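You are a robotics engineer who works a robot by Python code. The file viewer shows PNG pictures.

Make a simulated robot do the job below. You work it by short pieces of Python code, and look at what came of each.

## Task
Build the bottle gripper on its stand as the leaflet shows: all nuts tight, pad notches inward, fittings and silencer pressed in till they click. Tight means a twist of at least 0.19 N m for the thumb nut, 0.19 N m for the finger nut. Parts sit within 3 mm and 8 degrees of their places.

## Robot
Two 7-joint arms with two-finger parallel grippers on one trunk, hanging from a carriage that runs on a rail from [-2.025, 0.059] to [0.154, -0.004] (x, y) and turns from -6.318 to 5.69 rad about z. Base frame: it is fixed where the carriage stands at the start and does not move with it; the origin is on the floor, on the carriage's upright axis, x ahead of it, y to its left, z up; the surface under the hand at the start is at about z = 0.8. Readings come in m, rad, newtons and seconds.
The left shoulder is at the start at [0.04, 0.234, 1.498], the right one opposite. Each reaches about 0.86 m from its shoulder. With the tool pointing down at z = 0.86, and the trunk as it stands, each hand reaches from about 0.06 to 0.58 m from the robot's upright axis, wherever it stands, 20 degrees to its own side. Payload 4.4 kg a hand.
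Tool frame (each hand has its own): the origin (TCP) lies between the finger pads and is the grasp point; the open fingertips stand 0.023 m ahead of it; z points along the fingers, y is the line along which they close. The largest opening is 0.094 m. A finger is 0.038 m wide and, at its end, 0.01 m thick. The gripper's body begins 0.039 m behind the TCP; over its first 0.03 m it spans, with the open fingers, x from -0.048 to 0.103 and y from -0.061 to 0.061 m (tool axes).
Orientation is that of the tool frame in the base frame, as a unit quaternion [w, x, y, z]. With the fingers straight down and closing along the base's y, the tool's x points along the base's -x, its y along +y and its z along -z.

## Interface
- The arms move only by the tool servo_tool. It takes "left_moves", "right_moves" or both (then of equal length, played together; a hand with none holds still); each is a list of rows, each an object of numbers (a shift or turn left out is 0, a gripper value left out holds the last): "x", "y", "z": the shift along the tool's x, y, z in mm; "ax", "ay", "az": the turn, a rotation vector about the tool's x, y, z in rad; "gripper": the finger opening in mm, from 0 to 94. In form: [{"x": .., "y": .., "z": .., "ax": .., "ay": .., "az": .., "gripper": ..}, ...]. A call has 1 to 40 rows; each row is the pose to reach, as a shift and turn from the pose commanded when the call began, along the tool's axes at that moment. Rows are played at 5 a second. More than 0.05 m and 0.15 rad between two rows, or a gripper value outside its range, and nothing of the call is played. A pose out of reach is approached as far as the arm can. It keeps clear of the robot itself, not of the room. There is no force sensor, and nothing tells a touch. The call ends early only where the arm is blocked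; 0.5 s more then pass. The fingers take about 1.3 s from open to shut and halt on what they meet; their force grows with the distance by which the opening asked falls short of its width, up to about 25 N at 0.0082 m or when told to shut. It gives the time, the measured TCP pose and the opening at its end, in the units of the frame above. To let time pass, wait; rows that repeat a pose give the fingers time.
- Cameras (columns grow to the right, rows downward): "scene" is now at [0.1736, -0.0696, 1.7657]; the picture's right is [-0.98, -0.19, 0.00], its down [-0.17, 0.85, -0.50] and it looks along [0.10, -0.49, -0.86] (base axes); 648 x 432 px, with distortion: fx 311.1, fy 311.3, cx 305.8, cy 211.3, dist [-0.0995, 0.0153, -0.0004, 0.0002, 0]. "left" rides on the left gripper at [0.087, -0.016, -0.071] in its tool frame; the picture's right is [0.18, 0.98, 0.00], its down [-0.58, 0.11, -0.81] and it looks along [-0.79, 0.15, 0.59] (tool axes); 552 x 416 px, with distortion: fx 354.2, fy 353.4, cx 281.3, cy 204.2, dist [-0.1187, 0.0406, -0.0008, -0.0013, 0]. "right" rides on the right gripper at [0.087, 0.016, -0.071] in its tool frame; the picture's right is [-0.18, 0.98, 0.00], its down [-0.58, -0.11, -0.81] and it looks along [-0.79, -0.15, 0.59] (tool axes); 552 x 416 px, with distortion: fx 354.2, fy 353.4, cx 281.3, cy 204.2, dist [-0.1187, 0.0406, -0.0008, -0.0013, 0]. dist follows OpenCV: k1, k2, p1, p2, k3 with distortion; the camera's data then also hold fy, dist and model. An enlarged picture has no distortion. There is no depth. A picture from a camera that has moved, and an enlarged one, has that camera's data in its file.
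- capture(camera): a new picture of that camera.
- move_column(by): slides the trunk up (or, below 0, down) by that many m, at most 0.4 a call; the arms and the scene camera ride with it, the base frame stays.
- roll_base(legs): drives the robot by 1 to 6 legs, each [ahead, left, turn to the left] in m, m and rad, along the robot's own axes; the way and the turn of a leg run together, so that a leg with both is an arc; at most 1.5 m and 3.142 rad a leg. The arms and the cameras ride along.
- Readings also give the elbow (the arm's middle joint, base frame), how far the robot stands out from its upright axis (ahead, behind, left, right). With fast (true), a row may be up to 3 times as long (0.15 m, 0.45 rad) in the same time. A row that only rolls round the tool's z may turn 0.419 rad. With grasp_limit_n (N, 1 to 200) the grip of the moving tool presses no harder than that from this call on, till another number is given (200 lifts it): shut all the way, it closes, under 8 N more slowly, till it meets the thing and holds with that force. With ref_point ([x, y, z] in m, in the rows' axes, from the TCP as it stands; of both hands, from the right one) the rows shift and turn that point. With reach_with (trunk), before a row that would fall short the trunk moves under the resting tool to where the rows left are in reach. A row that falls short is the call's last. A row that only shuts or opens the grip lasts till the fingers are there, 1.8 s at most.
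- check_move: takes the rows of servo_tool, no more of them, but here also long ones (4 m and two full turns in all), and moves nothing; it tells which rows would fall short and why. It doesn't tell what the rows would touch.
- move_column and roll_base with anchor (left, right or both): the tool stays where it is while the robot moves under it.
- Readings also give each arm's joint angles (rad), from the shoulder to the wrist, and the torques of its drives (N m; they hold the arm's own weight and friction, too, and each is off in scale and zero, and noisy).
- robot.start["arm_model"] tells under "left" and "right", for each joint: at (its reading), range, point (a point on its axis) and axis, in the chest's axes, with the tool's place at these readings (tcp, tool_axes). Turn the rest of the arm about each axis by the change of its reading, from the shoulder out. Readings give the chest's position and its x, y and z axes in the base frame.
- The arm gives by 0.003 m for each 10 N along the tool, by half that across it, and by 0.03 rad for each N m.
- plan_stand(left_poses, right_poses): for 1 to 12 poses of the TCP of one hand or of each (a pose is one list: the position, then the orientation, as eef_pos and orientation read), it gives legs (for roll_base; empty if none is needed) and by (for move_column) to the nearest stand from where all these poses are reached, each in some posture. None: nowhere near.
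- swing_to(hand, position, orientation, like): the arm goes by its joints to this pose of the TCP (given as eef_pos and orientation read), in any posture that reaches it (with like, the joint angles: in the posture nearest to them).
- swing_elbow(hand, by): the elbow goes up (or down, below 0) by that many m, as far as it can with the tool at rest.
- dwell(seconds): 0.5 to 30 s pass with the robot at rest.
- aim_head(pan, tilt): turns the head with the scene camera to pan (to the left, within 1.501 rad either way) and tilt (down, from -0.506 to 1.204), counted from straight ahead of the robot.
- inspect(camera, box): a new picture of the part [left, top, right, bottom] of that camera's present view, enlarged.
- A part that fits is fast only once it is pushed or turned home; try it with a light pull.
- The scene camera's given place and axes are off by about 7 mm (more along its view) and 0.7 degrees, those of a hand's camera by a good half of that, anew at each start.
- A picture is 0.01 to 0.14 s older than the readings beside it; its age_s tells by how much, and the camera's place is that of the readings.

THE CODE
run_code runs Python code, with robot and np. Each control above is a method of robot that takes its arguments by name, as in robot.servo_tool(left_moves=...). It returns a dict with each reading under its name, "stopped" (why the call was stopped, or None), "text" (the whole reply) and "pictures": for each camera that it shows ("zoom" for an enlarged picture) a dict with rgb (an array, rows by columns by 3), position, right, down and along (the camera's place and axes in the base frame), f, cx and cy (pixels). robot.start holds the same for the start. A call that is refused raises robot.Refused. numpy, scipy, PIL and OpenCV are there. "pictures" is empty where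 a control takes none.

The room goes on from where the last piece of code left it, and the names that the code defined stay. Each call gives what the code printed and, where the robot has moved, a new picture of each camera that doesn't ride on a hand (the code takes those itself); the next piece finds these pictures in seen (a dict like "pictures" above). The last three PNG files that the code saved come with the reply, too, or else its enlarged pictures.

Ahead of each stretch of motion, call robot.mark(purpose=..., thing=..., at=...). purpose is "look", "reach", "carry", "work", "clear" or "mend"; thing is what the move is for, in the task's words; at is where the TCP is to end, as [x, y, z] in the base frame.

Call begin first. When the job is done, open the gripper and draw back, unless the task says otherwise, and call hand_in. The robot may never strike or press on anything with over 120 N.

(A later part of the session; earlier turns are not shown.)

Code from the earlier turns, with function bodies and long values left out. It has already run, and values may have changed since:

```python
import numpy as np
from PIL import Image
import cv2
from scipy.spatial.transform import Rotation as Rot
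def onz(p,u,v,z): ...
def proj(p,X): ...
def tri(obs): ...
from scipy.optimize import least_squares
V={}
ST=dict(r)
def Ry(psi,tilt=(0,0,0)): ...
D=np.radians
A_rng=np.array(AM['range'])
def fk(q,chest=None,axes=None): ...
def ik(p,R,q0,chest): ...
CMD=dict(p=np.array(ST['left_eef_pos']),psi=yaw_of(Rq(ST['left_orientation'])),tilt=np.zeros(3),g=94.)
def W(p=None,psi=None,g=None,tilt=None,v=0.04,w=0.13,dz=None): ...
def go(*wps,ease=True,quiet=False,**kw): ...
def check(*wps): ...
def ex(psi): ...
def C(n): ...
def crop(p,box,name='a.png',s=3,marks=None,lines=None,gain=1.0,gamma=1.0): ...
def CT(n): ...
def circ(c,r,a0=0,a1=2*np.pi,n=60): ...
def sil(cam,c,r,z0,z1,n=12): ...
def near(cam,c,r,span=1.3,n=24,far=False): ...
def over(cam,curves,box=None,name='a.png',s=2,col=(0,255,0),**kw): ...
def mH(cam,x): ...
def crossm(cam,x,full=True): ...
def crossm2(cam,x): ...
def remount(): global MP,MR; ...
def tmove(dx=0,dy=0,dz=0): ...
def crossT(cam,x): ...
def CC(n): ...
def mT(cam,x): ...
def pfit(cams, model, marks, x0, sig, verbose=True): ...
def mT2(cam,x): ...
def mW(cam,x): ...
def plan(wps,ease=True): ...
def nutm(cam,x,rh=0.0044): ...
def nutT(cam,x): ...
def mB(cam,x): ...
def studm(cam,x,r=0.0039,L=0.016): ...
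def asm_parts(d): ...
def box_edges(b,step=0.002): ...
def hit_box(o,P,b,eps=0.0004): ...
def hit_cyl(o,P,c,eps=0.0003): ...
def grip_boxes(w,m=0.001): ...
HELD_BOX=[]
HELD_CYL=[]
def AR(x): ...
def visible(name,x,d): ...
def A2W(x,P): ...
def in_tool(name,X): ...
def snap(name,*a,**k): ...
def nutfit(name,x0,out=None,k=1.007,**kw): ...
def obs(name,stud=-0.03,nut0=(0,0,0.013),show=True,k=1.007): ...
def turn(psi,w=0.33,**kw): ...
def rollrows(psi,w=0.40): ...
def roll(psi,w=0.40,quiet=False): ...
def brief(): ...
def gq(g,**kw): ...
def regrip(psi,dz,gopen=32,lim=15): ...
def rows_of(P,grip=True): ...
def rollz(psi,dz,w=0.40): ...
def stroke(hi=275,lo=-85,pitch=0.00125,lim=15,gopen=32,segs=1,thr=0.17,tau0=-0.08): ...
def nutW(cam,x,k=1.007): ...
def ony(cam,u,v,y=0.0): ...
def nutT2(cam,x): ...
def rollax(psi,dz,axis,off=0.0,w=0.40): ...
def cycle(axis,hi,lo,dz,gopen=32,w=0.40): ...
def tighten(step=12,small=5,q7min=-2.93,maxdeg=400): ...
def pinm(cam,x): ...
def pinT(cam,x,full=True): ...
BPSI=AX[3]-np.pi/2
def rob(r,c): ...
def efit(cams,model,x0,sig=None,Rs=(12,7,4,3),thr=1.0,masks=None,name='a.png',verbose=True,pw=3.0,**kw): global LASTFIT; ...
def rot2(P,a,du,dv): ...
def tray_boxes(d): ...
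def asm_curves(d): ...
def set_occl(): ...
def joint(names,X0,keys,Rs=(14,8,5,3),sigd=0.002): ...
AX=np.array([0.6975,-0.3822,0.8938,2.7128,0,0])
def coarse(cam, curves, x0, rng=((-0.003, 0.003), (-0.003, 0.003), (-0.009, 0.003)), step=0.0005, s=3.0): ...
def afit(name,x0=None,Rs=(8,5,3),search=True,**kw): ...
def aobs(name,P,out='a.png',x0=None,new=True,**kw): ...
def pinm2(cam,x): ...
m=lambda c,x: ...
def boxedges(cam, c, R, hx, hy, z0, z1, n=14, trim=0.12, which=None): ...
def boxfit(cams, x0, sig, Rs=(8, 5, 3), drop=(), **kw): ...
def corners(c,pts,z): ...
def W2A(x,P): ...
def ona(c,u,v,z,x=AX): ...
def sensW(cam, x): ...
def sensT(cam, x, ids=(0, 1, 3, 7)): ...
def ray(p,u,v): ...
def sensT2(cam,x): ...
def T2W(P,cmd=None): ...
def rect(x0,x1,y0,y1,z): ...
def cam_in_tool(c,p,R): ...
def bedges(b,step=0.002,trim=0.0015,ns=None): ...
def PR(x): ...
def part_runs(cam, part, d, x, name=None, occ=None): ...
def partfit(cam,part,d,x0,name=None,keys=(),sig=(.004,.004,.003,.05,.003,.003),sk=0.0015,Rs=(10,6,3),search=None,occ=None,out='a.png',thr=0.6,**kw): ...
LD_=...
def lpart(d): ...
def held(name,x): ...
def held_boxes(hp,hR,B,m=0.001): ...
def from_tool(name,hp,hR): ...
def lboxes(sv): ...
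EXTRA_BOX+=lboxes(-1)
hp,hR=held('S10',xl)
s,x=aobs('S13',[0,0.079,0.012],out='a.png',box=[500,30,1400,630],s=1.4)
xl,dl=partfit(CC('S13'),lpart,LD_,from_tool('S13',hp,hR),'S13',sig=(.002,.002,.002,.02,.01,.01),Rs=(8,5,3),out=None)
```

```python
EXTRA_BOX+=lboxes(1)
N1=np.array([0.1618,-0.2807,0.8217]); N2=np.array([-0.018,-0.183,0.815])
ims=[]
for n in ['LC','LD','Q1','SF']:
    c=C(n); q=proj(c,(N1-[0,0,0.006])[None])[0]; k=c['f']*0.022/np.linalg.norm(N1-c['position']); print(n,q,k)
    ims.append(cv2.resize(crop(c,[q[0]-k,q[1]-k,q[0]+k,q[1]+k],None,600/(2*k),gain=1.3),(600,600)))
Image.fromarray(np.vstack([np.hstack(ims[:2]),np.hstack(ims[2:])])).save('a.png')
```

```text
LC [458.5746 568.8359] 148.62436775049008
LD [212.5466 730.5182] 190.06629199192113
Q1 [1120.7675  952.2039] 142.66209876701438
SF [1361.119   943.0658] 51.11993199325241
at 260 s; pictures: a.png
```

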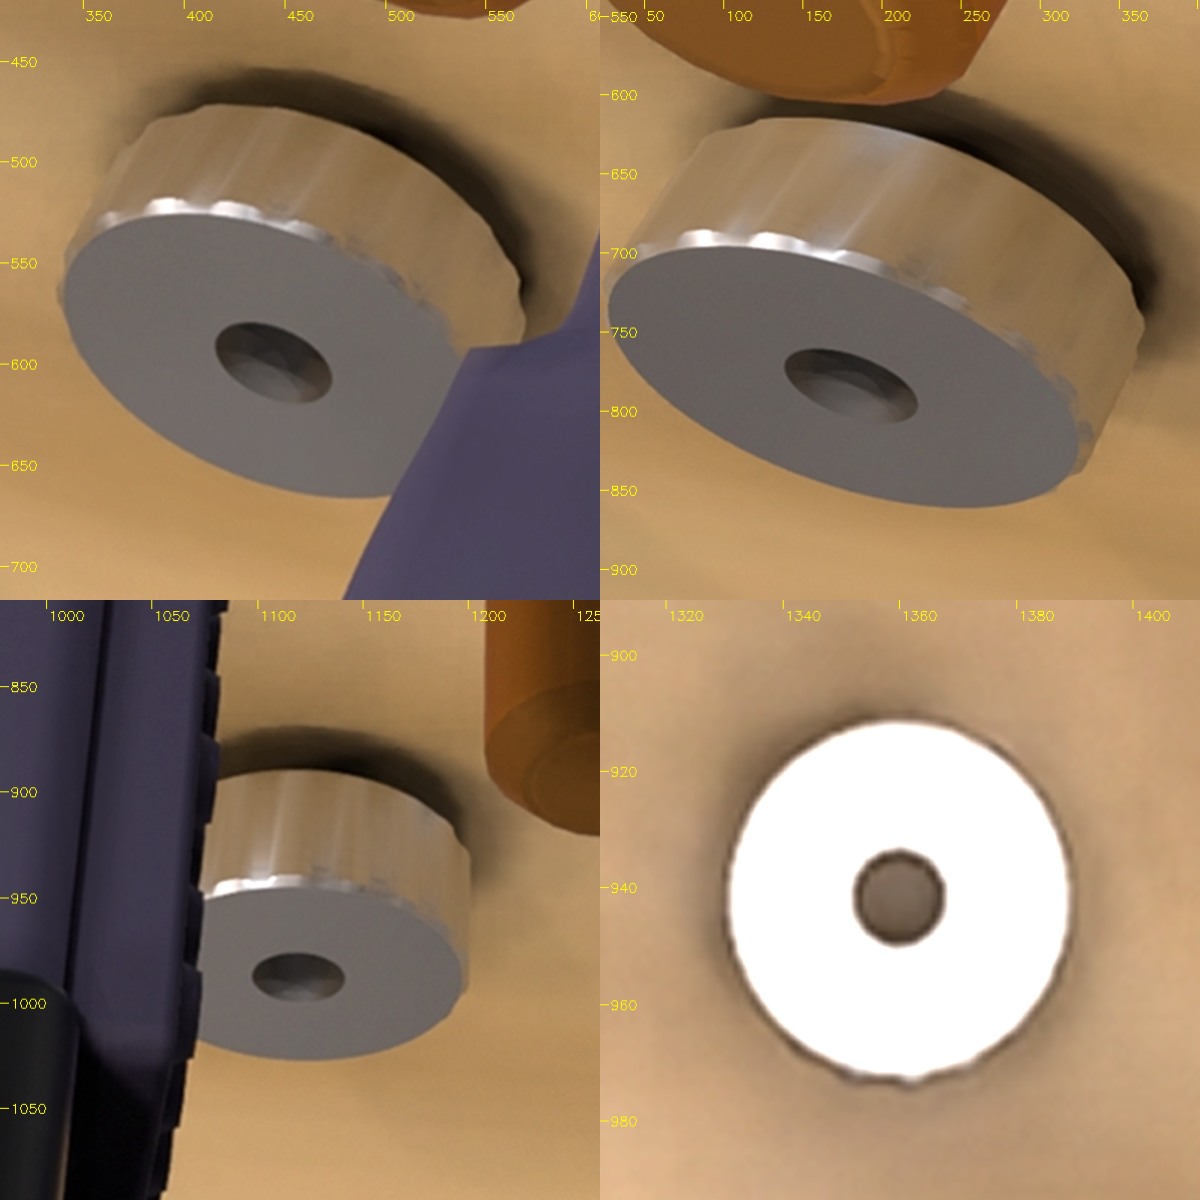

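```python
print(A_rng.round(2).tolist())
OFF=0.011
def nutpose(sv,th,z,off=OFF):
    ps=BPSI+(0 if sv>0 else np.pi)+th; a=A2W(AX,[0,sv*0.079,0]); p=a-off*ex(ps); p[2]=z; return p,ps
for sv in (1,-1):
    p0,ps0=nutpose(sv,0,1.03); wp=[W(dz=0.06),W(p0,psi=ps0)]
    for th in (0,-45,0,25,35,45,50):
        p,ps=nutpose(sv,D(th),0.942); wp.append(W(p,psi=ps))
    print(sv); check(*wp)
# own IK
for sv in (1,-1):
  for th in (-45,0,45):
    p,ps=nutpose(sv,D(th),0.942)
    for q0 in ([0.9,1.6,-1.6,1.75,1.47,-0.9,0],[-0.83,0.97,0.53,1.74,1.1,-1.27,0],[-1.0,0.4,1.0,1.74,0.3,-1.6,0]):
        q0=np.array(q0); q0[6]=np.clip(ps-1.4,-2.8,2.8); q,e=ik(p,Ry(ps,np.zeros(3)),q0,np.array(ST['chest position'])); print(sv,th,q.round(2),round(e,2),fk(q)[2].round(3))
```

```text
[[-1.15, 2.97], [-0.4, 2.57], [-2.57, 2.57], [0.03, 2.51], [-2.86, 2.86], [-2.01, 2.01], [-3.0, 3.0]]
1
36 every row is in reach
-1
36 every row is in reach
1 -45 [ 0.28  1.39 -0.91  1.57  1.36 -0.96 -0.84] 0.0 [ 0.721 -0.202  1.297]
1 -45 [ 0.28  1.39 -0.91  1.57  1.36 -0.96 -0.84] 0.0 [ 0.721 -0.202  1.297]
1 -45 [ 0.28  1.39 -0.91  1.57  1.36 -0.96 -0.84] 0.0 [ 0.721 -0.202  1.297]
1 0 [ 0.29  1.38 -0.91  1.54  1.37 -0.97 -0.09] 0.0 [ 0.719 -0.204  1.294]
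1 0 [ 0.29  1.38 -0.91  1.54  1.37 -0.97 -0.09] 0.0 [ 0.719 -0.204  1.294]
1 0 [ 0.29  1.38 -0.91  1.54  1.37 -0.97 -0.09] 0.0 [ 0.719 -0.204  1.294]
1 45 [ 0.28  1.38 -0.9   1.52  1.39 -0.96  0.67] 0.0 [ 0.72  -0.203  1.294]
1 45 [ 0.28  1.38 -0.9   1.52  1.39 -0.96  0.67] 0.0 [ 0.72  -0.203  1.294]
1 45 [ 0.28  1.38 -0.9   1.52  1.39 -0.96  0.67] 0.0 [ 0.72  -0.203  1.294]
-1 -45 [ 0.06  1.71 -1.22  1.71  1.6  -0.41  2.14] 0.0 [ 0.738 -0.171  1.402]
-1 -45 [-0.64  0.68  0.68  1.71  0.88 -1.52  1.71] 0.0 [0.647 0.005 1.141]
-1 -45 [-0.64  0.68  0.68  1.71  0.88 -1.52  1.71] 0.0 [0.647 0.005 1.141]
-1 0 [ 0.1   1.71 -1.26  1.73  1.55 -0.41  2.98] 0.0 [ 0.738 -0.168  1.403]
-1 0 [-0.51  0.54  0.78  1.73  0.73 -1.66  2.37] 0.0 [0.606 0.    1.098]
-1 0 [-0.51  0.54  0.78  1.73  0.73 -1.66  2.37] 0.0 [0.606 0.    1.098]
-1 45 [-0.98  1.96 -0.55  1.76  2.7  -0.03  2.9 ] 0.0 [ 0.694 -0.276  1.429]
-1 45 [ 1.03  0.24  2.05  1.76 -0.99 -1.38  1.51] 0.0 [ 0.427 -0.405  1.184]
-1 45 [ 1.03  0.24  2.05  1.76 -0.99 -1.38  1.51] 0.0 [ 0.427 -0.405  1.184]
at 260 s; pictures: scene
```

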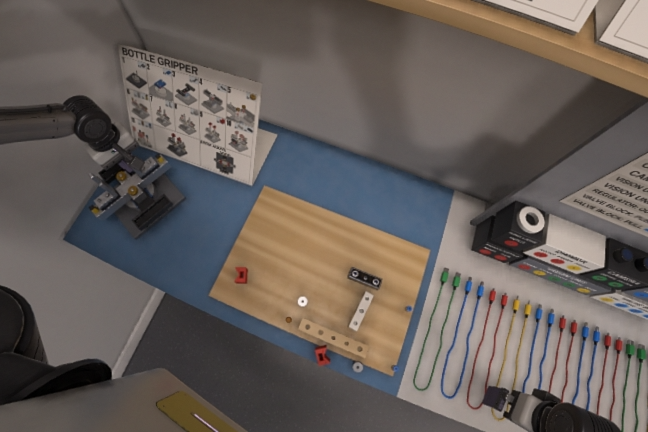

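```python
def ike(p,R,q0,ez,chest=None):
    chest=np.array(ST['chest position']) if chest is None else chest
    def f(q):
        a,b,e=fk(q,chest); return np.concatenate([(a-p)*1000,Rot.from_matrix(b@R.as_matrix().T).as_rotvec()*300,[(e[2]-ez)*100]])
    s=least_squares(f,q0); return s.x,np.linalg.norm(s.fun),fk(s.x,chest)[2]
for dzc in (0,0.06):
  ch=np.array(ST['chest position'])+[0,0,dzc]; print('column +',dzc)
  p,ps=nutpose(-1,D(45),0.942); q=np.array([-0.64,0.68,0.68,1.71,0.88,-1.52,3.2])
  for ez in (1.30,1.25,1.2,1.15,1.12,1.10,1.08,1.06,1.05,1.04,1.03):
    q_,e,el=ike(p,Ry(ps,np.zeros(3)),q,ez+dzc,ch)
    if e<0.1: q=q_; print(ez,q.round(2),el.round(3))
```

```text
column + 0
1.3 [-1.18  1.14  0.54  1.76  1.23 -0.96  3.65] [ 0.736 -0.038  1.3  ]
1.25 [-0.99  0.99  0.54  1.76  1.13 -1.15  3.56] [ 0.715 -0.008  1.25 ]
1.2 [-0.83  0.84  0.59  1.76  1.02 -1.32  3.46] [0.687 0.01  1.2  ]
1.15 [-0.69  0.69  0.66  1.76  0.9  -1.49  3.34] [0.651 0.015 1.15 ]
1.12 [-0.6   0.6   0.72  1.76  0.81 -1.59  3.25] [0.626 0.011 1.12 ]
1.1 [-0.53  0.54  0.76  1.76  0.74 -1.65  3.19] [0.606 0.004 1.1  ]
1.08 [-0.46  0.48  0.81  1.76  0.66 -1.72  3.11] [ 0.584 -0.006  1.08 ]
1.06 [-0.37  0.41  0.88  1.76  0.56 -1.79  3.01] [ 0.56  -0.022  1.06 ]
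1.05 [-0.32  0.37  0.92  1.76  0.49 -1.82  2.95] [ 0.545 -0.033  1.05 ]
1.04 [-0.26  0.33  0.96  1.76  0.42 -1.86  2.87] [ 0.529 -0.047  1.04 ]
1.03 [-0.19  0.29  1.02  1.76  0.33 -1.89  2.78] [ 0.51  -0.066  1.03 ]
column + 0.06
1.3 [-0.99  1.3   0.11  1.61  1.29 -0.69  3.71] [ 0.739 -0.097  1.36 ]
1.25 [-0.89  1.09  0.25  1.61  1.16 -0.92  3.59] [ 0.722 -0.046  1.31 ]
1.2 [-0.78  0.91  0.37  1.61  1.04 -1.12  3.48] [ 0.694 -0.014  1.26 ]
1.15 [-0.66  0.73  0.49  1.61  0.9  -1.3   3.35] [0.656 0.001 1.21 ]
1.12 [-0.58  0.63  0.58  1.61  0.81 -1.4   3.26] [0.629 0.003 1.18 ]
1.1 [-0.53  0.56  0.64  1.61  0.74 -1.47  3.19] [ 0.608 -0.     1.16 ]
1.08 [-0.46  0.49  0.71  1.61  0.65 -1.54  3.11] [ 0.585 -0.007  1.14 ]
1.06 [-0.38  0.41  0.79  1.61  0.55 -1.6   3.01] [ 0.559 -0.02   1.12 ]
1.05 [-0.34  0.37  0.83  1.61  0.49 -1.64  2.95] [ 0.544 -0.029  1.11 ]
1.04 [-0.28  0.33  0.89  1.61  0.43 -1.67  2.88] [ 0.527 -0.041  1.1  ]
1.03 [-0.22  0.28  0.95  1.61  0.34 -1.7   2.8 ] [ 0.508 -0.057  1.09 ]
at 260 s; pictures: none, as the robot has not moved
```

```python
def gboxes(w):
    B=dict(rail=((-0.025,0.025),(-0.048,0.048),(-0.06,-0.039)),body=((-0.026,0.026),(-0.046,0.046),(-0.12,-0.06)),conn=((-0.048,-0.025),(-0.018,0.018),(-0.095,-0.044)),
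           cam=((0.072,0.112),(-0.038,0.006),(-0.10,-0.053)),arm=((0.025,0.085),(-0.024,0.008),(-0.135,-0.08)))
    for s in (1,-1):
        Y=lambda a,b:tuple(sorted((s*(w/2+a),s*(w/2+b))))
        B['tip%+d'%s]=((-0.019,0.019),Y(0,0.011),(-0.04,0.023)); B['fin%+d'%s]=((-0.019,0.019),Y(0,0.015),(-0.04,0.007)); B['mnt%+d'%s]=((-0.021,0.021),Y(0.003,0.02),(-0.04,-0.022))
    return B
def surf(b,step=0.002):
    g=[np.linspace(q[0],q[1],max(2,int(np.ceil((q[1]-q[0])/step))+1)) for q in b]; G=np.stack(np.meshgrid(*g,indexing='ij'),-1).reshape(-1,3)
    m=np.zeros(len(G),bool)
    for a in range(3): m|=(G[:,a]==g[a][0])|(G[:,a]==g[a][-1])
    return G[m]
def cylp(cx,cy,r,z0,z1):
    return np.vstack([circ([cx,cy,z],rr,n=24) for z in np.linspace(z0,z1,6) for rr in (r,r/2)])
OBST={}
for sv in (1,-1):
    f,po,te=lboxes(sv); OBST['foot%+d'%sv]=surf(f); OBST['post%+d'%sv]=surf(po); OBST['tenon%+d'%sv]=surf(te)
    OBST['sensor%+d'%sv]=surf(((-0.006,0.006),tuple(sorted((sv*0.1,sv*0.112))),(0,0.0213))); OBST['dowel%+d'%sv]=cylp(0,sv*0.056,0.005,0.019,0.0235); OBST['stud%+d'%sv]=cylp(0,sv*0.079,0.003,0.019,0.034)
    OBST['tnut%+d'%sv]=np.vstack([cylp(sv*0.03,0,0.0128,0.002,0.0145),cylp(sv*0.03,0,0.004,0.0145,0.0175)])
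OBST['beam']=surf(((-0.017,0.017),(-0.116,0.116),(-0.03,0)),0.004); OBST['lugs']=surf(((-0.045,0.045),(-0.015,0.015),(-0.03,0)),0.003)
OBST['mtray']=surf(((0.076,0.1095),(-0.054,0.053),(-0.038,-0.02)),0.003); OBST['ktray']=surf(((-0.115,-0.0755),(-0.048,0.047),(-0.038,-0.02)),0.003)
def clear(p,psi,w,tilt=np.zeros(3),extra={},skip=(),x=None):
    x=AX if x is None else x; Ri=Ry(psi,tilt).inv(); out=[]; GB=dict(gboxes(w),**extra)
    for k,P in OBST.items():
        if k in skip: continue
        Q=Ri.apply(A2W(x,P)-p)
        for g,b in GB.items():
            lo=np.array([q[0] for q in b]); hi=np.array([q[1] for q in b]); e=np.maximum(lo-Q,Q-hi)
            dd=np.linalg.norm(np.maximum(e,0),axis=1)+np.minimum(e.max(1),0); out.append((round(dd.min()*1000,1),g,k))
    return sorted(out)
def pathclear(*wps,w=None,extra={},skip=(),n=3):
    P=plan(wps); P=np.vstack([np.r_[CMD['p'],CMD['psi'],CMD['tilt'],CMD['g']],P]); res=[]
    for i in range(len(P)-1):
        for f in np.arange(1,n+1)/n:
            k=P[i]*(1-f)+P[i+1]*f
            if np.linalg.norm(k[:2]-AX[:2])>0.3: continue
            res.append((clear(k[:3],k[3],w if w else max(P[i+1][7],P[i][7])/1000,k[4:7],extra,skip)[0],i,k[:3].round(3).tolist()))
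    for r in sorted(res)[:3]: print(r)
OFF=0.0125
for sv in (1,-1):
    for th in (-50,-45,0,45,50):
        p,ps=nutpose(sv,D(th),AX[2]+0.0472,OFF); print(sv,th,clear(p,ps,0.034)[:5])
```

```text
1 -50 [(np.float64(2.0), 'mnt-1', 'post+1'), (np.float64(2.2), 'body', 'tenon+1'), (np.float64(2.9), 'tip+1', 'sensor+1'), (np.float64(3.2), 'rail', 'tenon+1'), (np.float64(3.4), 'tip-1', 'dowel+1')]
1 -45 [(np.float64(2.9), 'tip+1', 'sensor+1'), (np.float64(4.9), 'body', 'tenon+1'), (np.float64(4.9), 'mnt-1', 'post+1'), (np.float64(4.9), 'tip-1', 'dowel+1'), (np.float64(5.2), 'tip+1', 'foot+1')]
1 0 [(np.float64(6.0), 'tip+1', 'foot+1'), (np.float64(6.0), 'tip-1', 'foot+1'), (np.float64(11.4), 'tip+1', 'sensor+1'), (np.float64(11.4), 'tip-1', 'sensor+1'), (np.float64(14.0), 'tip+1', 'stud+1')]
1 45 [(np.float64(2.9), 'tip-1', 'sensor+1'), (np.float64(4.9), 'body', 'tenon+1'), (np.float64(4.9), 'mnt+1', 'post+1'), (np.float64(4.9), 'tip+1', 'dowel+1'), (np.float64(5.2), 'tip+1', 'foot+1')]
1 50 [(np.float64(2.0), 'mnt+1', 'post+1'), (np.float64(2.2), 'body', 'tenon+1'), (np.float64(2.9), 'tip-1', 'sensor+1'), (np.float64(3.2), 'rail', 'tenon+1'), (np.float64(3.4), 'tip+1', 'dowel+1')]
-1 -50 [(np.float64(2.0), 'mnt-1', 'post-1'), (np.float64(2.2), 'body', 'tenon-1'), (np.float64(2.9), 'tip+1', 'sensor-1'), (np.float64(3.2), 'rail', 'tenon-1'), (np.float64(3.4), 'tip-1', 'dowel-1')]
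-1 -45 [(np.float64(2.9), 'tip+1', 'sensor-1'), (np.float64(4.8), 'tip-1', 'dowel-1'), (np.float64(4.9), 'body', 'tenon-1'), (np.float64(4.9), 'mnt-1', 'post-1'), (np.float64(5.2), 'tip+1', 'foot-1')]
-1 0 [(np.float64(6.0), 'tip+1', 'foot-1'), (np.float64(6.0), 'tip-1', 'foot-1'), (np.float64(11.4), 'tip+1', 'sensor-1'), (np.float64(11.4), 'tip-1', 'sensor-1'), (np.float64(14.0), 'tip+1', 'stud-1')]
-1 45 [(np.float64(2.9), 'tip-1', 'sensor-1'), (np.float64(4.9), 'body', 'tenon-1'), (np.float64(4.9), 'mnt+1', 'post-1'), (np.float64(4.9), 'tip+1', 'dowel-1'), (np.float64(5.2), 'tip+1', 'foot-1')]
-1 50 [(np.float64(2.0), 'mnt+1', 'post-1'), (np.float64(2.2), 'body', 'tenon-1'), (np.float64(2.9), 'tip-1', 'sensor-1'), (np.float64(3.2), 'rail', 'tenon-1'), (np.float64(3.4), 'tip+1', 'dowel-1')]
at 260 s; pictures: none, as the robot has not moved
```

```python
robot.mark(purpose='clear',thing='finger',at=[float(a) for a in CMD['p']+0.05*ex(CMD['psi'])])
gq(26); HELD_BOX[:]=[]
s,x=aobs('S14',[0,0.079,0.012],out=None)
xl,dl=partfit(CC('S14'),lpart,LD_,np.r_[A2W(x,[0,0.079,0.012]),x[3]+np.pi/2,0,0],'S14',sig=(.002,.002,.002,.02,.01,.01),Rs=(8,5,3),out=None)
print('finger origin in assembly',W2A(x,xl[:3])*1000)
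p=CMD['p'].copy(); e=ex(CMD['psi']); ps=D(105)
tg=N1-OFF*ex(ps); tg[2]=0.862
robot.mark(purpose='reach',thing='finger nut',at=[float(tg[0]),float(tg[1]),0.836])
go(W(p+0.05*e+[0,0,0.006],v=0.03),W([0.52,-0.36,0.965],psi=D(142),g=40,v=0.045),W([tg[0]+0.02,tg[1]-0.006,0.885],psi=ps,v=0.048),W(tg,v=0.025))
print(ST['left_elbow'])
snap('T1',save=None); cam=CC('T1')
def fnW(cam,x): return [circ(x[:3],x[3],n=30),near(cam,x[:3],x[4],1.25,30,far=True),near(cam,x[:3]-[0,0,x[6]],x[5],1.0,30)]+sil(cam,x[:3],x[5],x[2]-x[6]+0.001,x[2]-0.002,8)
x0=np.r_[N1,0.0035,0.0128,0.0133,0.0095]
over(cam,fnW(cam,x0),name='b.png')
```

```text
S14 (1271, 2402, 3)
fit [ 0.6971 -0.3829  0.8935  2.717  -0.0042 -0.0004] sd [0.03 0.02 0.04 0.28 0.47 0.46] {'inl': 295, 'n': 449, 'med': 0.9115695309306338}
S14 target in tool [ -0.67 -38.02  67.25] asm yaw - tool yaw 0.39 z lag mm 0.3
fit [ 0.6643 -0.4552  0.9054  4.2832 -0.0014  0.0071] sd [0.04 0.02 0.08 0.83 0.38 1.24] {'inl': 205, 'n': 282, 'med': 0.7245854214313389}
finger origin in assembly [ 0.1257 79.4614 11.6834]
 t=264.1 pos=[ 0.1676 -0.293   0.8634] err_mm=[ 2.61 -0.25  1.37] psi=105.0 dpsi=-0.08 tilt=[-0.0004 -0.0003] w=0.0398
   q=[0.826, 0.482, -1.852, 1.92, 0.698, -1.299, 2.122] tau=[18.06, 1.87, 7.18, 6.84, 0.08, 0.14, -0.07] stop=None
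[0.4662, -0.3629, 1.1384]
T1 (1271, 2402, 3)
at 264 s; pictures: scene, b.png
```

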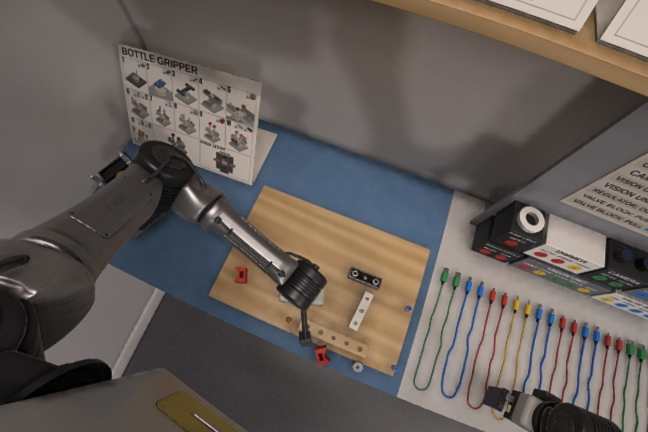

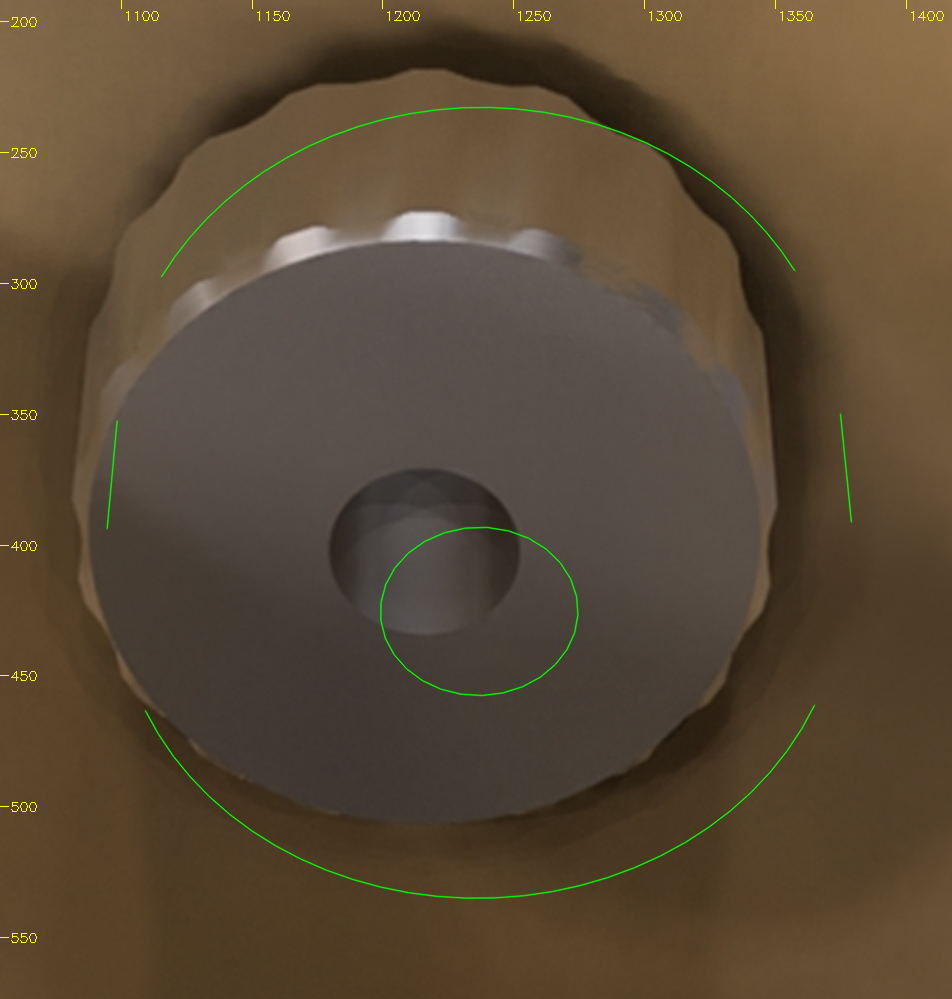

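```python
def fnW(cam,x): return [circ(x[:3],x[3],n=30),near(cam,x[:3],x[4],1.5,36,far=True),near(cam,x[:3],x[4],1.3,30),near(cam,x[:3]-[0,0,x[6]],x[5],1.0,30)]
p0=onz(cam,1216,402,0.8205)
x=efit(cam,fnW,np.r_[p0,0.0035,0.0122,0.0127,0.0092],sig=[.003,.003,1e-5,.001,.001,.001,.002],Rs=(10,6,3),name='a.png',thr=0.5)
print(in_tool('T1',x[:3])*1000)
cs_=C('SF'); p1=onz(cs_,1360,941.5,0.8205)
y=efit(cs_,lambda c,y:[circ(y[:3],y[3],n=30),circ(y[:3],y[4],n=40)],np.r_[p1,0.0035,0.0125],sig=[.003,.003,1e-5,.001,.001],Rs=(3,2),name='b.png')
for n in ('LC','LD','Q1'):
    print(n,tri([(C(n),*{'LC':(444,599),'LD':(181,784),'Q1':(1119,987)}[n]),(C('T1'),1216,402)]) if False else '')
import inspect as _i
```

```text
fit [ 0.1594 -0.2801  0.8205  0.0034  0.0118  0.0123  0.0093] sd [0.02 0.02 0.   0.02 0.01 0.12 0.26] {'inl': 108, 'n': 126, 'med': 0.21441097194726758}
[13.6977 -2.1936 41.5   ]
fit [ 0.1624 -0.2807  0.8205  0.0033  0.012 ] sd [0.07 0.07 0.   0.07 0.06] {'inl': 70, 'n': 70, 'med': 0.06156844923133087}
LC 
LD 
Q1 
at 264 s; pictures: a.png, b.png
```

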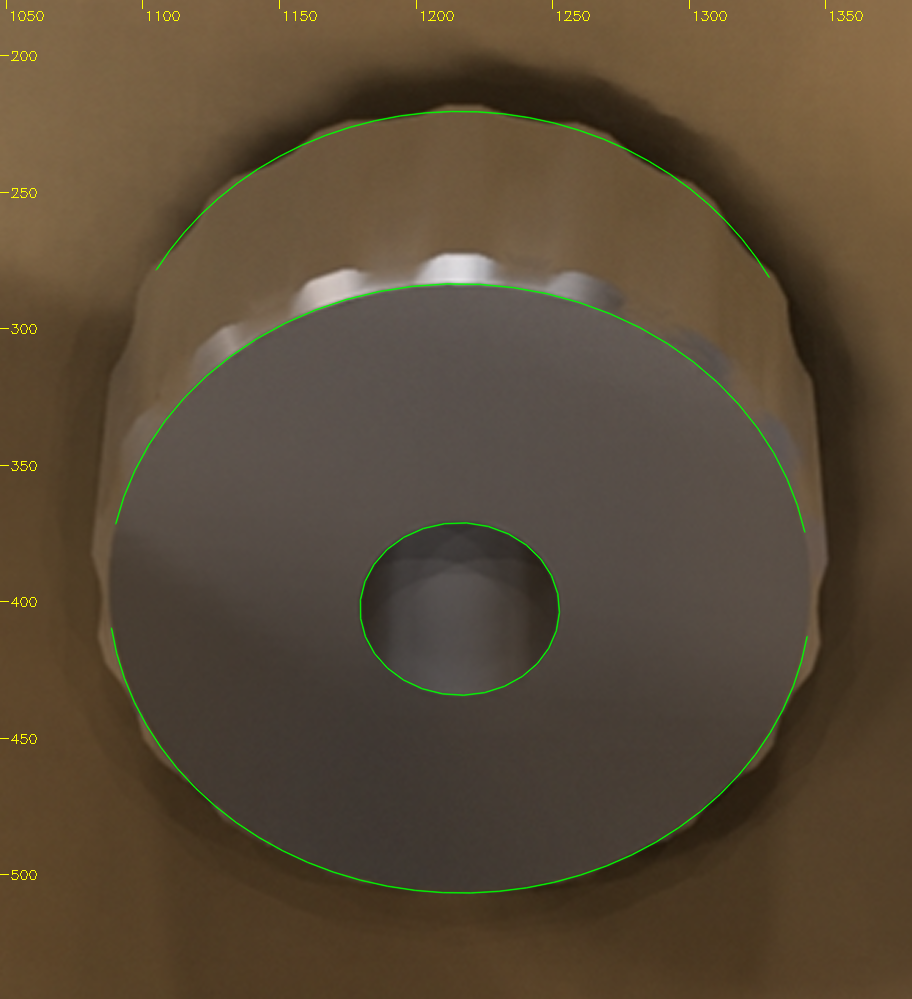

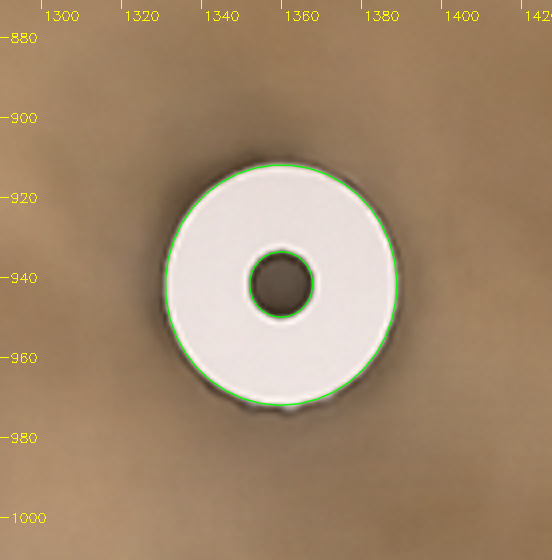

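```python
obs_={'LC':(444,599),'LD':(181,784),'Q1':(1119,987),'T1':(1216,402),'SF':(1360,941.5)}
X,e=tri([(C(n),*q) for n,q in obs_.items()]); print(X,np.round(e,4))
X,e=tri([(CC(n),*obs_[n]) for n in ('Q1','T1')]); print(X,np.round(e,4))
for n in ('LC','LD','Q1','T1'):
    c=C(n) if n in('LC','LD') else CC(n); p0=onz(c,*obs_[n],0.8205)
    m=lambda c,y:[circ(y[:3],y[3],n=30),near(c,y[:3],0.01208,1.0,36,far=True),near(c,y[:3],0.01208,0.9,30)]
    y=efit(c,m,np.r_[p0,0.0034],sig=[.005,.005,.005,.001],Rs=(6,3),name=None,thr=0.5)
print(in_tool('T1',y[:3])*1000)
# other hand pictures that show the nut
for n in ('R1','R2','P1','P4','S8','S9'):
    c=CC(n); print(n,proj(c,y[None,:3]).round(),proj(c,N2[None]).round())
```

```text
[ 0.1619 -0.2804  0.8222] [0.0004 0.0004 0.0002 0.0003 0.0004]
[ 0.1588 -0.2787  0.8227] [0.0001 0.0001]
fit [ 0.1612 -0.2825  0.8198  0.0034] sd [0.11 0.3  0.27 0.03] {'inl': 93, 'n': 96, 'med': 0.10267840225915283}
fit [ 0.1607 -0.2829  0.8209  0.0034] sd [0.1  0.21 0.14 0.02] {'inl': 95, 'n': 96, 'med': 0.09095016294168641}
fit [ 0.159  -0.2831  0.8201  0.0034] sd [0.04 0.54 0.33 0.04] {'inl': 89, 'n': 96, 'med': 0.10832889506911447}
fit [ 0.16   -0.2815  0.8183  0.0034] sd [0.05 0.09 0.14 0.02] {'inl': 92, 'n': 96, 'med': 0.20668270372959488}
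[12.1564 -1.9232 43.7135]
R1 [[1682.  469.]] [[-1901. -5367.]]
R2 [[1724.  652.]] [[ -5557. -10973.]]
P1 [[343. 249.]] [[-2276.    23.]]
P4 [[-1084.  -392.]] [[-3901.  -651.]]
S8 [[ 1545. -1238.]] [[-34423. -60435.]]
S9 [[ 1688. -1319.]] [[7846. 9890.]]
at 264 s; pictures: none, as the robot has not moved
```

```python
t=in_tool('T1',onz(CC('T1'),1216,402,0.8218)); print(t*1000)
d=t-[OFF,0,0.0143]
go(W(tmove(d[0],d[1]*0.85,0.012),v=0.02),W(tmove(d[0],d[1]*0.85,d[2]),v=0.02),quiet=True)
gq(0); brief()
snap('T2',save=None)
RN=0.01165
def fnT(cam,x,rn=None,full=True):
    R=Rot.from_rotvec([x[3],x[4],0]); k=(rn or RN)/0.0118; T=lambda P:R.apply(P*k)+x[:3]
    return [T(circ([0,0,0],0.0034,n=30)),T(circ([0,0,0],0.0118,D(130),D(225),24)),T(circ([0,0,0],0.0118,D(-60),D(55),24)),T(circ([0,0,0.0093],0.0123,D(-55),D(40),24))]
xn=efit(CT('T2'),fnT,[OFF,0,0.0143,0,0],sig=[.005,.002,.003,.02,.02],Rs=(16,8,4,3),thr=0.5,name='a.png',gain=1.5)
```

```text
[14.7175 -2.357  40.2   ]
  t=265.6 psi=105 w=0.0239 q7=2.101 tau7=-0.05 tau=[17.8, 0.43, 6.71, 6.67]
T2 (1271, 2402, 3)
fit [ 0.0127 -0.0004  0.0144  0.0036 -0.0002] sd [0.12 0.03 0.14 3.38 2.63] {'inl': 99, 'n': 102, 'med': 0.35470786181468605}
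at 266 s; pictures: scene, a.png
```

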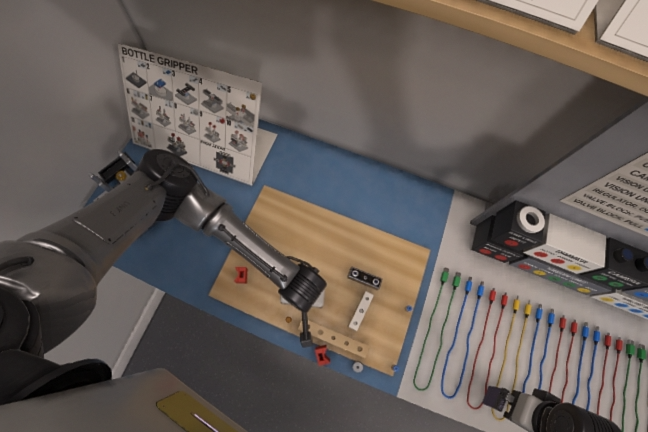

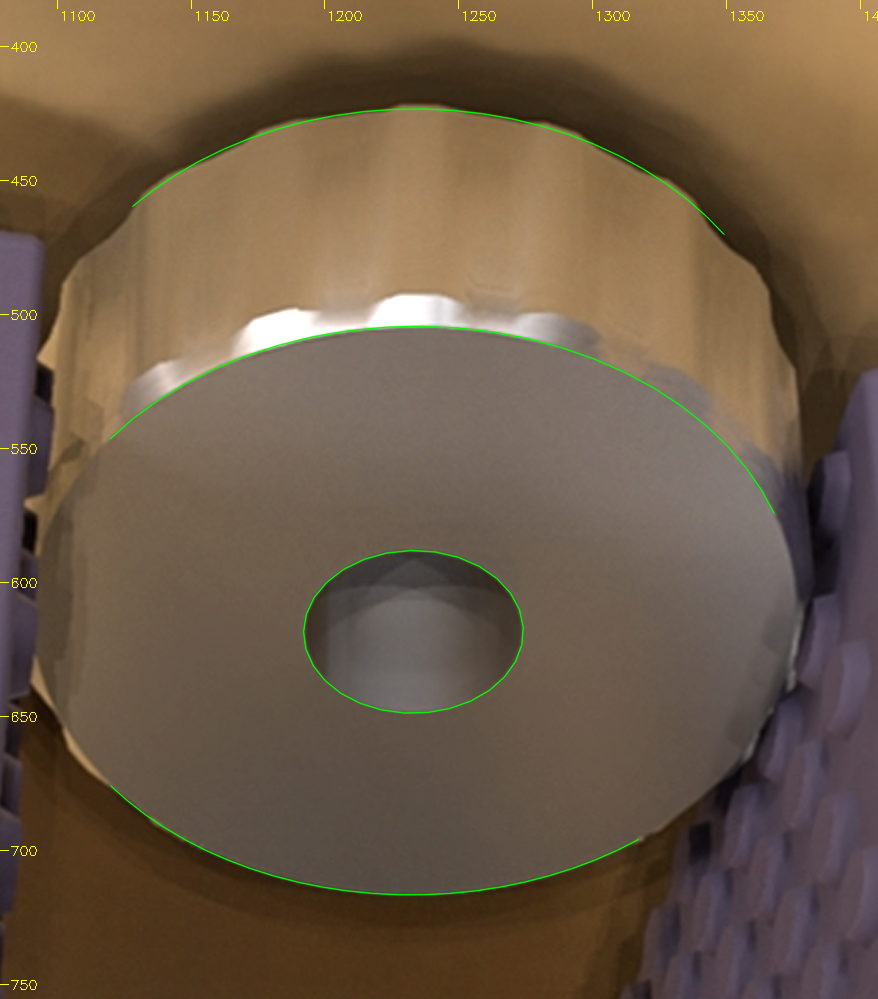

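```python
RN=0.0118
xn=efit(CT('T2'),fnT,xn+[-0.001,0,0.001,0,0],sig=[.005,.002,.003,.02,.02],Rs=(8,4,3),thr=0.5,name=None)
print([(n,V[n]['w']) for n in ('LX','LY','M1','M2','N1','N2','N3')])
off=xn[0]
tg,ps=nutpose(1,D(45),AX[2]+0.074,off)
ev=AR(AX).apply([0,1,0]); eu=AR(AX).apply([1,0,0])
p=CMD['p'].copy()
path=[W(dz=0.02,v=0.025),W([p[0]+0.025,p[1]-0.015,0.90],v=0.04),W([0.42,-0.40,0.975],psi=ps,v=0.048),W(tg+0.05*eu+0.022*ev+[0,0,0.022],v=0.045),W(tg+0.008*eu+0.012*ev+[0,0,0.016],v=0.03),W(tg,v=0.015)]
pathclear(*path,w=0.024); check(*path)
```

```text
fit [ 0.0117 -0.0002  0.0155  0.0048 -0.0004] sd [0.12 0.03 0.14 3.38 2.62] {'inl': 99, 'n': 102, 'med': 0.362700560237592}
[('LX', 0.0489), ('LY', 0.0238), ('M1', 0.0238), ('M2', 0.0238), ('N1', 0.038), ('N2', 0.0233), ('N3', 0.0237)]
((np.float64(5.4), 'rail', 'tenon+1'), 16, [0.669, -0.465, 0.968])
((np.float64(6.2), 'rail', 'tenon+1'), 16, [0.668, -0.466, 0.969])
((np.float64(7.1), 'rail', 'tenon+1'), 16, [0.667, -0.466, 0.97])
17 every row is in reach
at 266 s; pictures: scene
```

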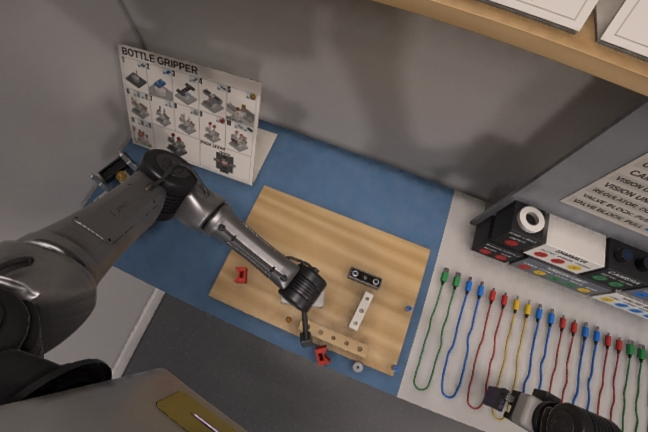

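```python
for n in ('LY','M1','N2','N3'):
    try:
        y=efit(CT(n),nutT2,[0,0,0.014,0,0],sig=[.01,.01,.003,.02,.02],Rs=(24,16,8,4,3),thr=0.5,name='a.png' if n=='N3' else None,gain=1.5)
    except Exception as e: print(n,e)
for rn in (0.0118,0.01208):
    y=efit(CT('T2'),lambda c,x:fnT(c,x,rn),xn,sig=[.005,.002,.003,.02,.02],Rs=(16,8,4,3),thr=0.5,name=None)
```

```text
fit [ 0.     -0.0001  0.0131  0.005   0.0104] sd [0.11 0.02 0.11 2.4  1.8 ] {'inl': 97, 'n': 102, 'med': 0.38102981306984124}
fit [-0.0003 -0.      0.0134  0.0061  0.0072] sd [0.12 0.02 0.11 2.27 1.82] {'inl': 96, 'n': 102, 'med': 0.3106371271846161}
fit [ 0.0021 -0.      0.0128 -0.0001  0.0114] sd [0.14 0.03 0.14 3.05 2.42] {'inl': 98, 'n': 102, 'med': 0.28427124146852994}
fit [ 0.0026 -0.0001  0.0124 -0.0047 -0.0198] sd [0.15 0.03 0.15 3.29 2.69] {'inl': 91, 'n': 102, 'med': 0.3868788896111448}
fit [ 0.0117 -0.0002  0.0155  0.005  -0.0007] sd [0.12 0.03 0.14 3.39 2.62] {'inl': 97, 'n': 102, 'med': 0.3559077839430622}
fit [0.0099 0.0001 0.0174 0.0048 0.0013] sd [0.13 0.03 0.15 3.37 2.65] {'inl': 98, 'n': 102, 'med': 0.3607992338428039}
at 266 s; pictures: a.png
```

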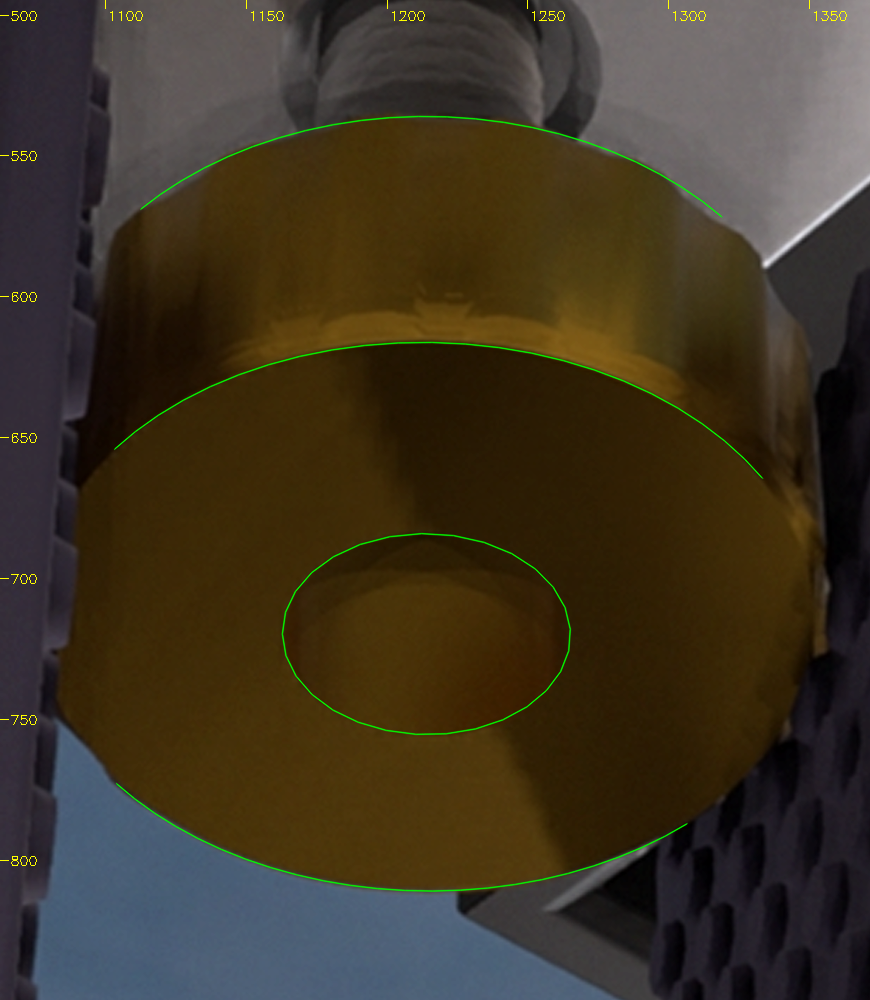

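```python
RN=0.0120; off=0.0105
tg,ps=nutpose(1,D(40),AX[2]+0.072,off)
robot.mark(purpose='carry',thing='finger nut',at=[float(tg[0]),float(tg[1]),0.946])
p=CMD['p'].copy()
path=[W(dz=0.02,v=0.025),W([p[0]+0.025,p[1]-0.015,0.90],v=0.04),W([0.42,-0.40,0.975],psi=ps,v=0.048),W(tg+0.05*eu+0.022*ev+[0,0,0.024],v=0.045),W(tg+0.008*eu+0.012*ev+[0,0,0.018],v=0.025),W(tg,v=0.012)]
pathclear(*path,w=0.024)
go(*path); print(ST['left_elbow'])
HELD_BOX[:]=[]; HELD_CYL[:]=[((off,0),0.0128,(0.0168,0.0288))]
s,x=aobs('T3',[0,0.079,0.034],out='a.png')
xn=efit(CT('T3'),fnT,[off,0,0.0168,0,0],sig=[.005,.002,.003,.02,.02],Rs=(8,4,3),thr=0.5,name='b.png',gain=1.5,box=[950,100,1600,800],s=1.4)
```

```text
((np.float64(6.4), 'rail', 'tenon+1'), 16, [0.667, -0.464, 0.966])
((np.float64(6.7), 'rail', 'tenon+1'), 16, [0.667, -0.465, 0.967])
((np.float64(7.2), 'rail', 'tenon+1'), 16, [0.666, -0.465, 0.968])
 t=269.4 pos=[ 0.6673 -0.4635  0.9676] err_mm=[-0.11  0.66  1.83] psi=105.4 dpsi=0.06 tilt=[0.0002 0.0021] w=0.0238
   q=[1.087, 1.464, -1.782, 1.58, 1.503, -0.878, 0.607] tau=[11.51, 12.72, 9.11, -0.67, -0.01, 0.08, -0.05] stop=None
[0.7206, -0.2204, 1.3387]
T3 (1271, 2402, 3)
fit [ 0.698  -0.3841  0.8929  2.711  -0.001  -0.0022] sd [0.05 0.02 0.06 0.45 0.6  0.35] {'inl': 197, 'n': 230, 'med': 0.4206343213497358}
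T3 target in tool [ 8.68 -0.23 38.95] asm yaw - tool yaw -40.08 z lag mm 0.9
fit [0.0102 0.0001 0.0171 0.0021 0.001 ] sd [0.13 0.03 0.14 3.37 2.65] {'inl': 97, 'n': 102, 'med': 0.37009262043575425}
at 269 s; pictures: scene, a.png, b.png
```

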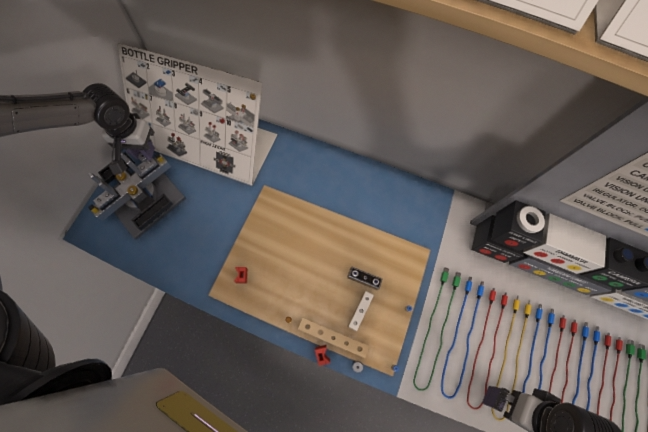

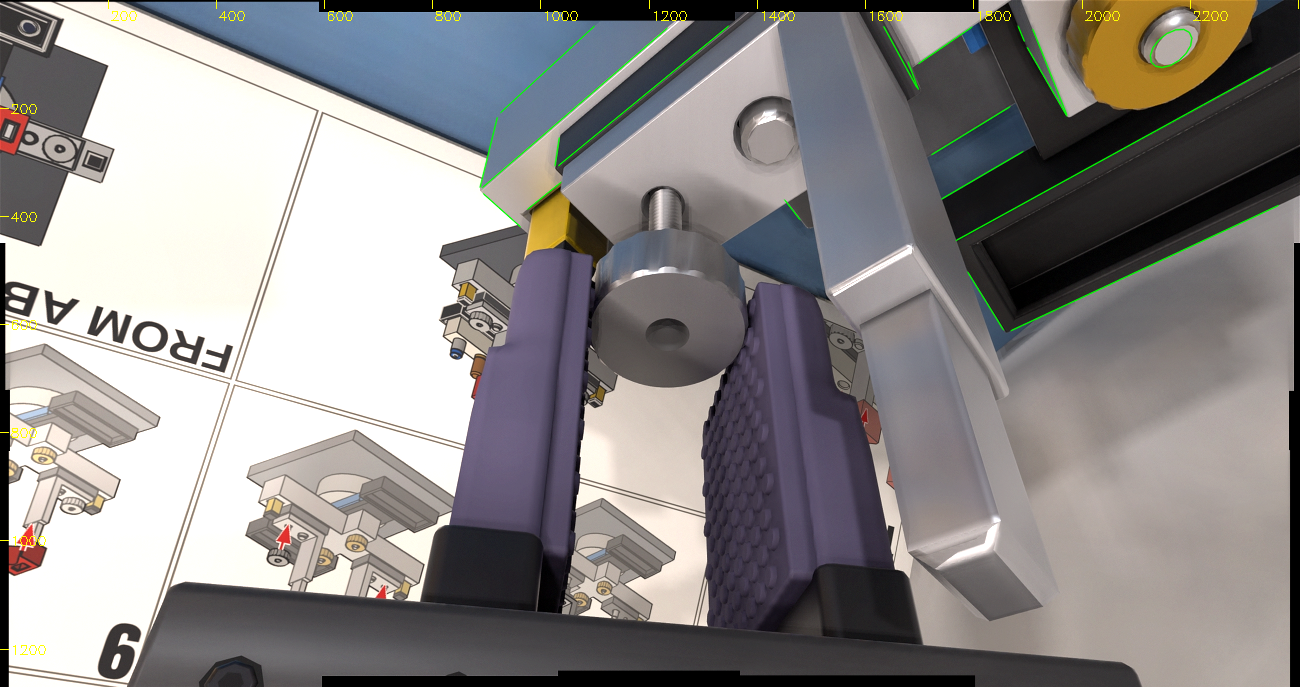

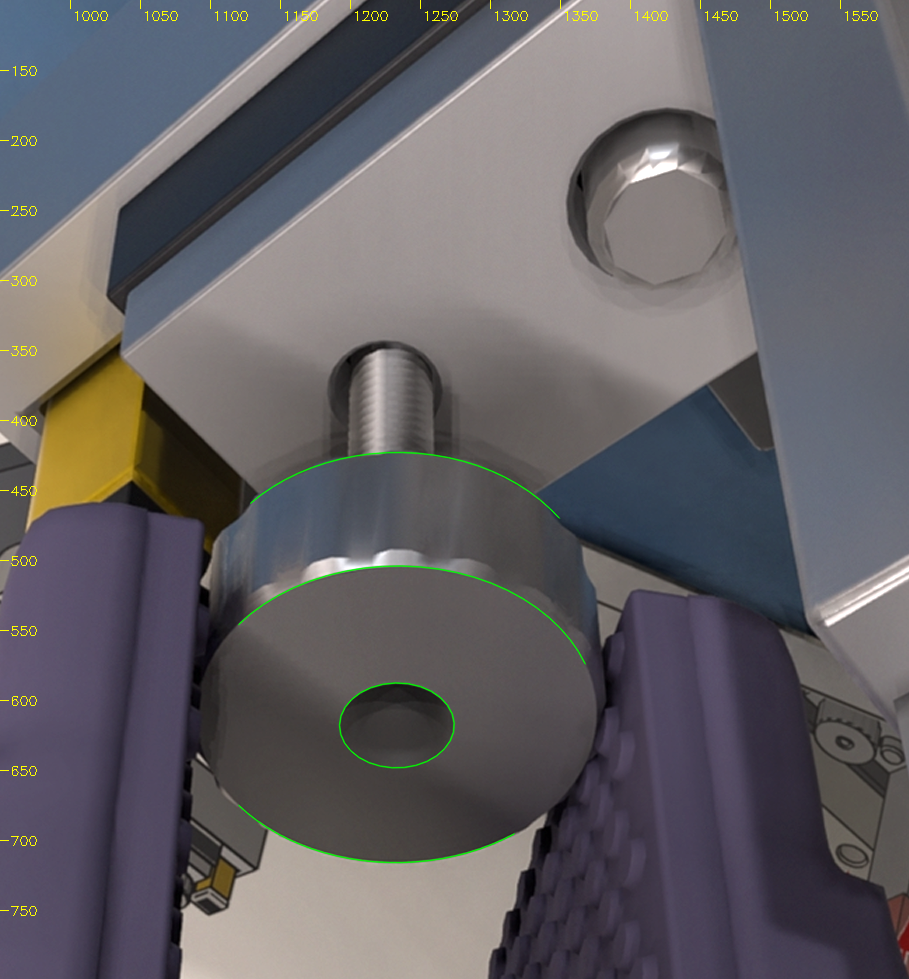

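```python
go(W(tmove(-0.0013,-0.0002,0.009),v=0.012),quiet=True); brief()
s,x=aobs('T4',[0,0.079,0.034],out='a.png',box=[800,50,2100,1250],s=0.8)
```

```text
t=269.9 psi=105 w=0.0238 q7=0.599 tau7=-0.01 tau=[12.29, 13.9, 8.7, -0.16]
T4 (1271, 2402, 3)
fit [ 0.6974 -0.3837  0.8935  2.7106 -0.0016 -0.0023] sd [0.05 0.02 0.06 0.42 0.57 0.34] {'inl': 196, 'n': 227, 'med': 0.4422431688304258}
T4 target in tool [10.56 -0.53 29.27] asm yaw - tool yaw -40.11 z lag mm 0.3
at 270 s; pictures: scene, a.png
```

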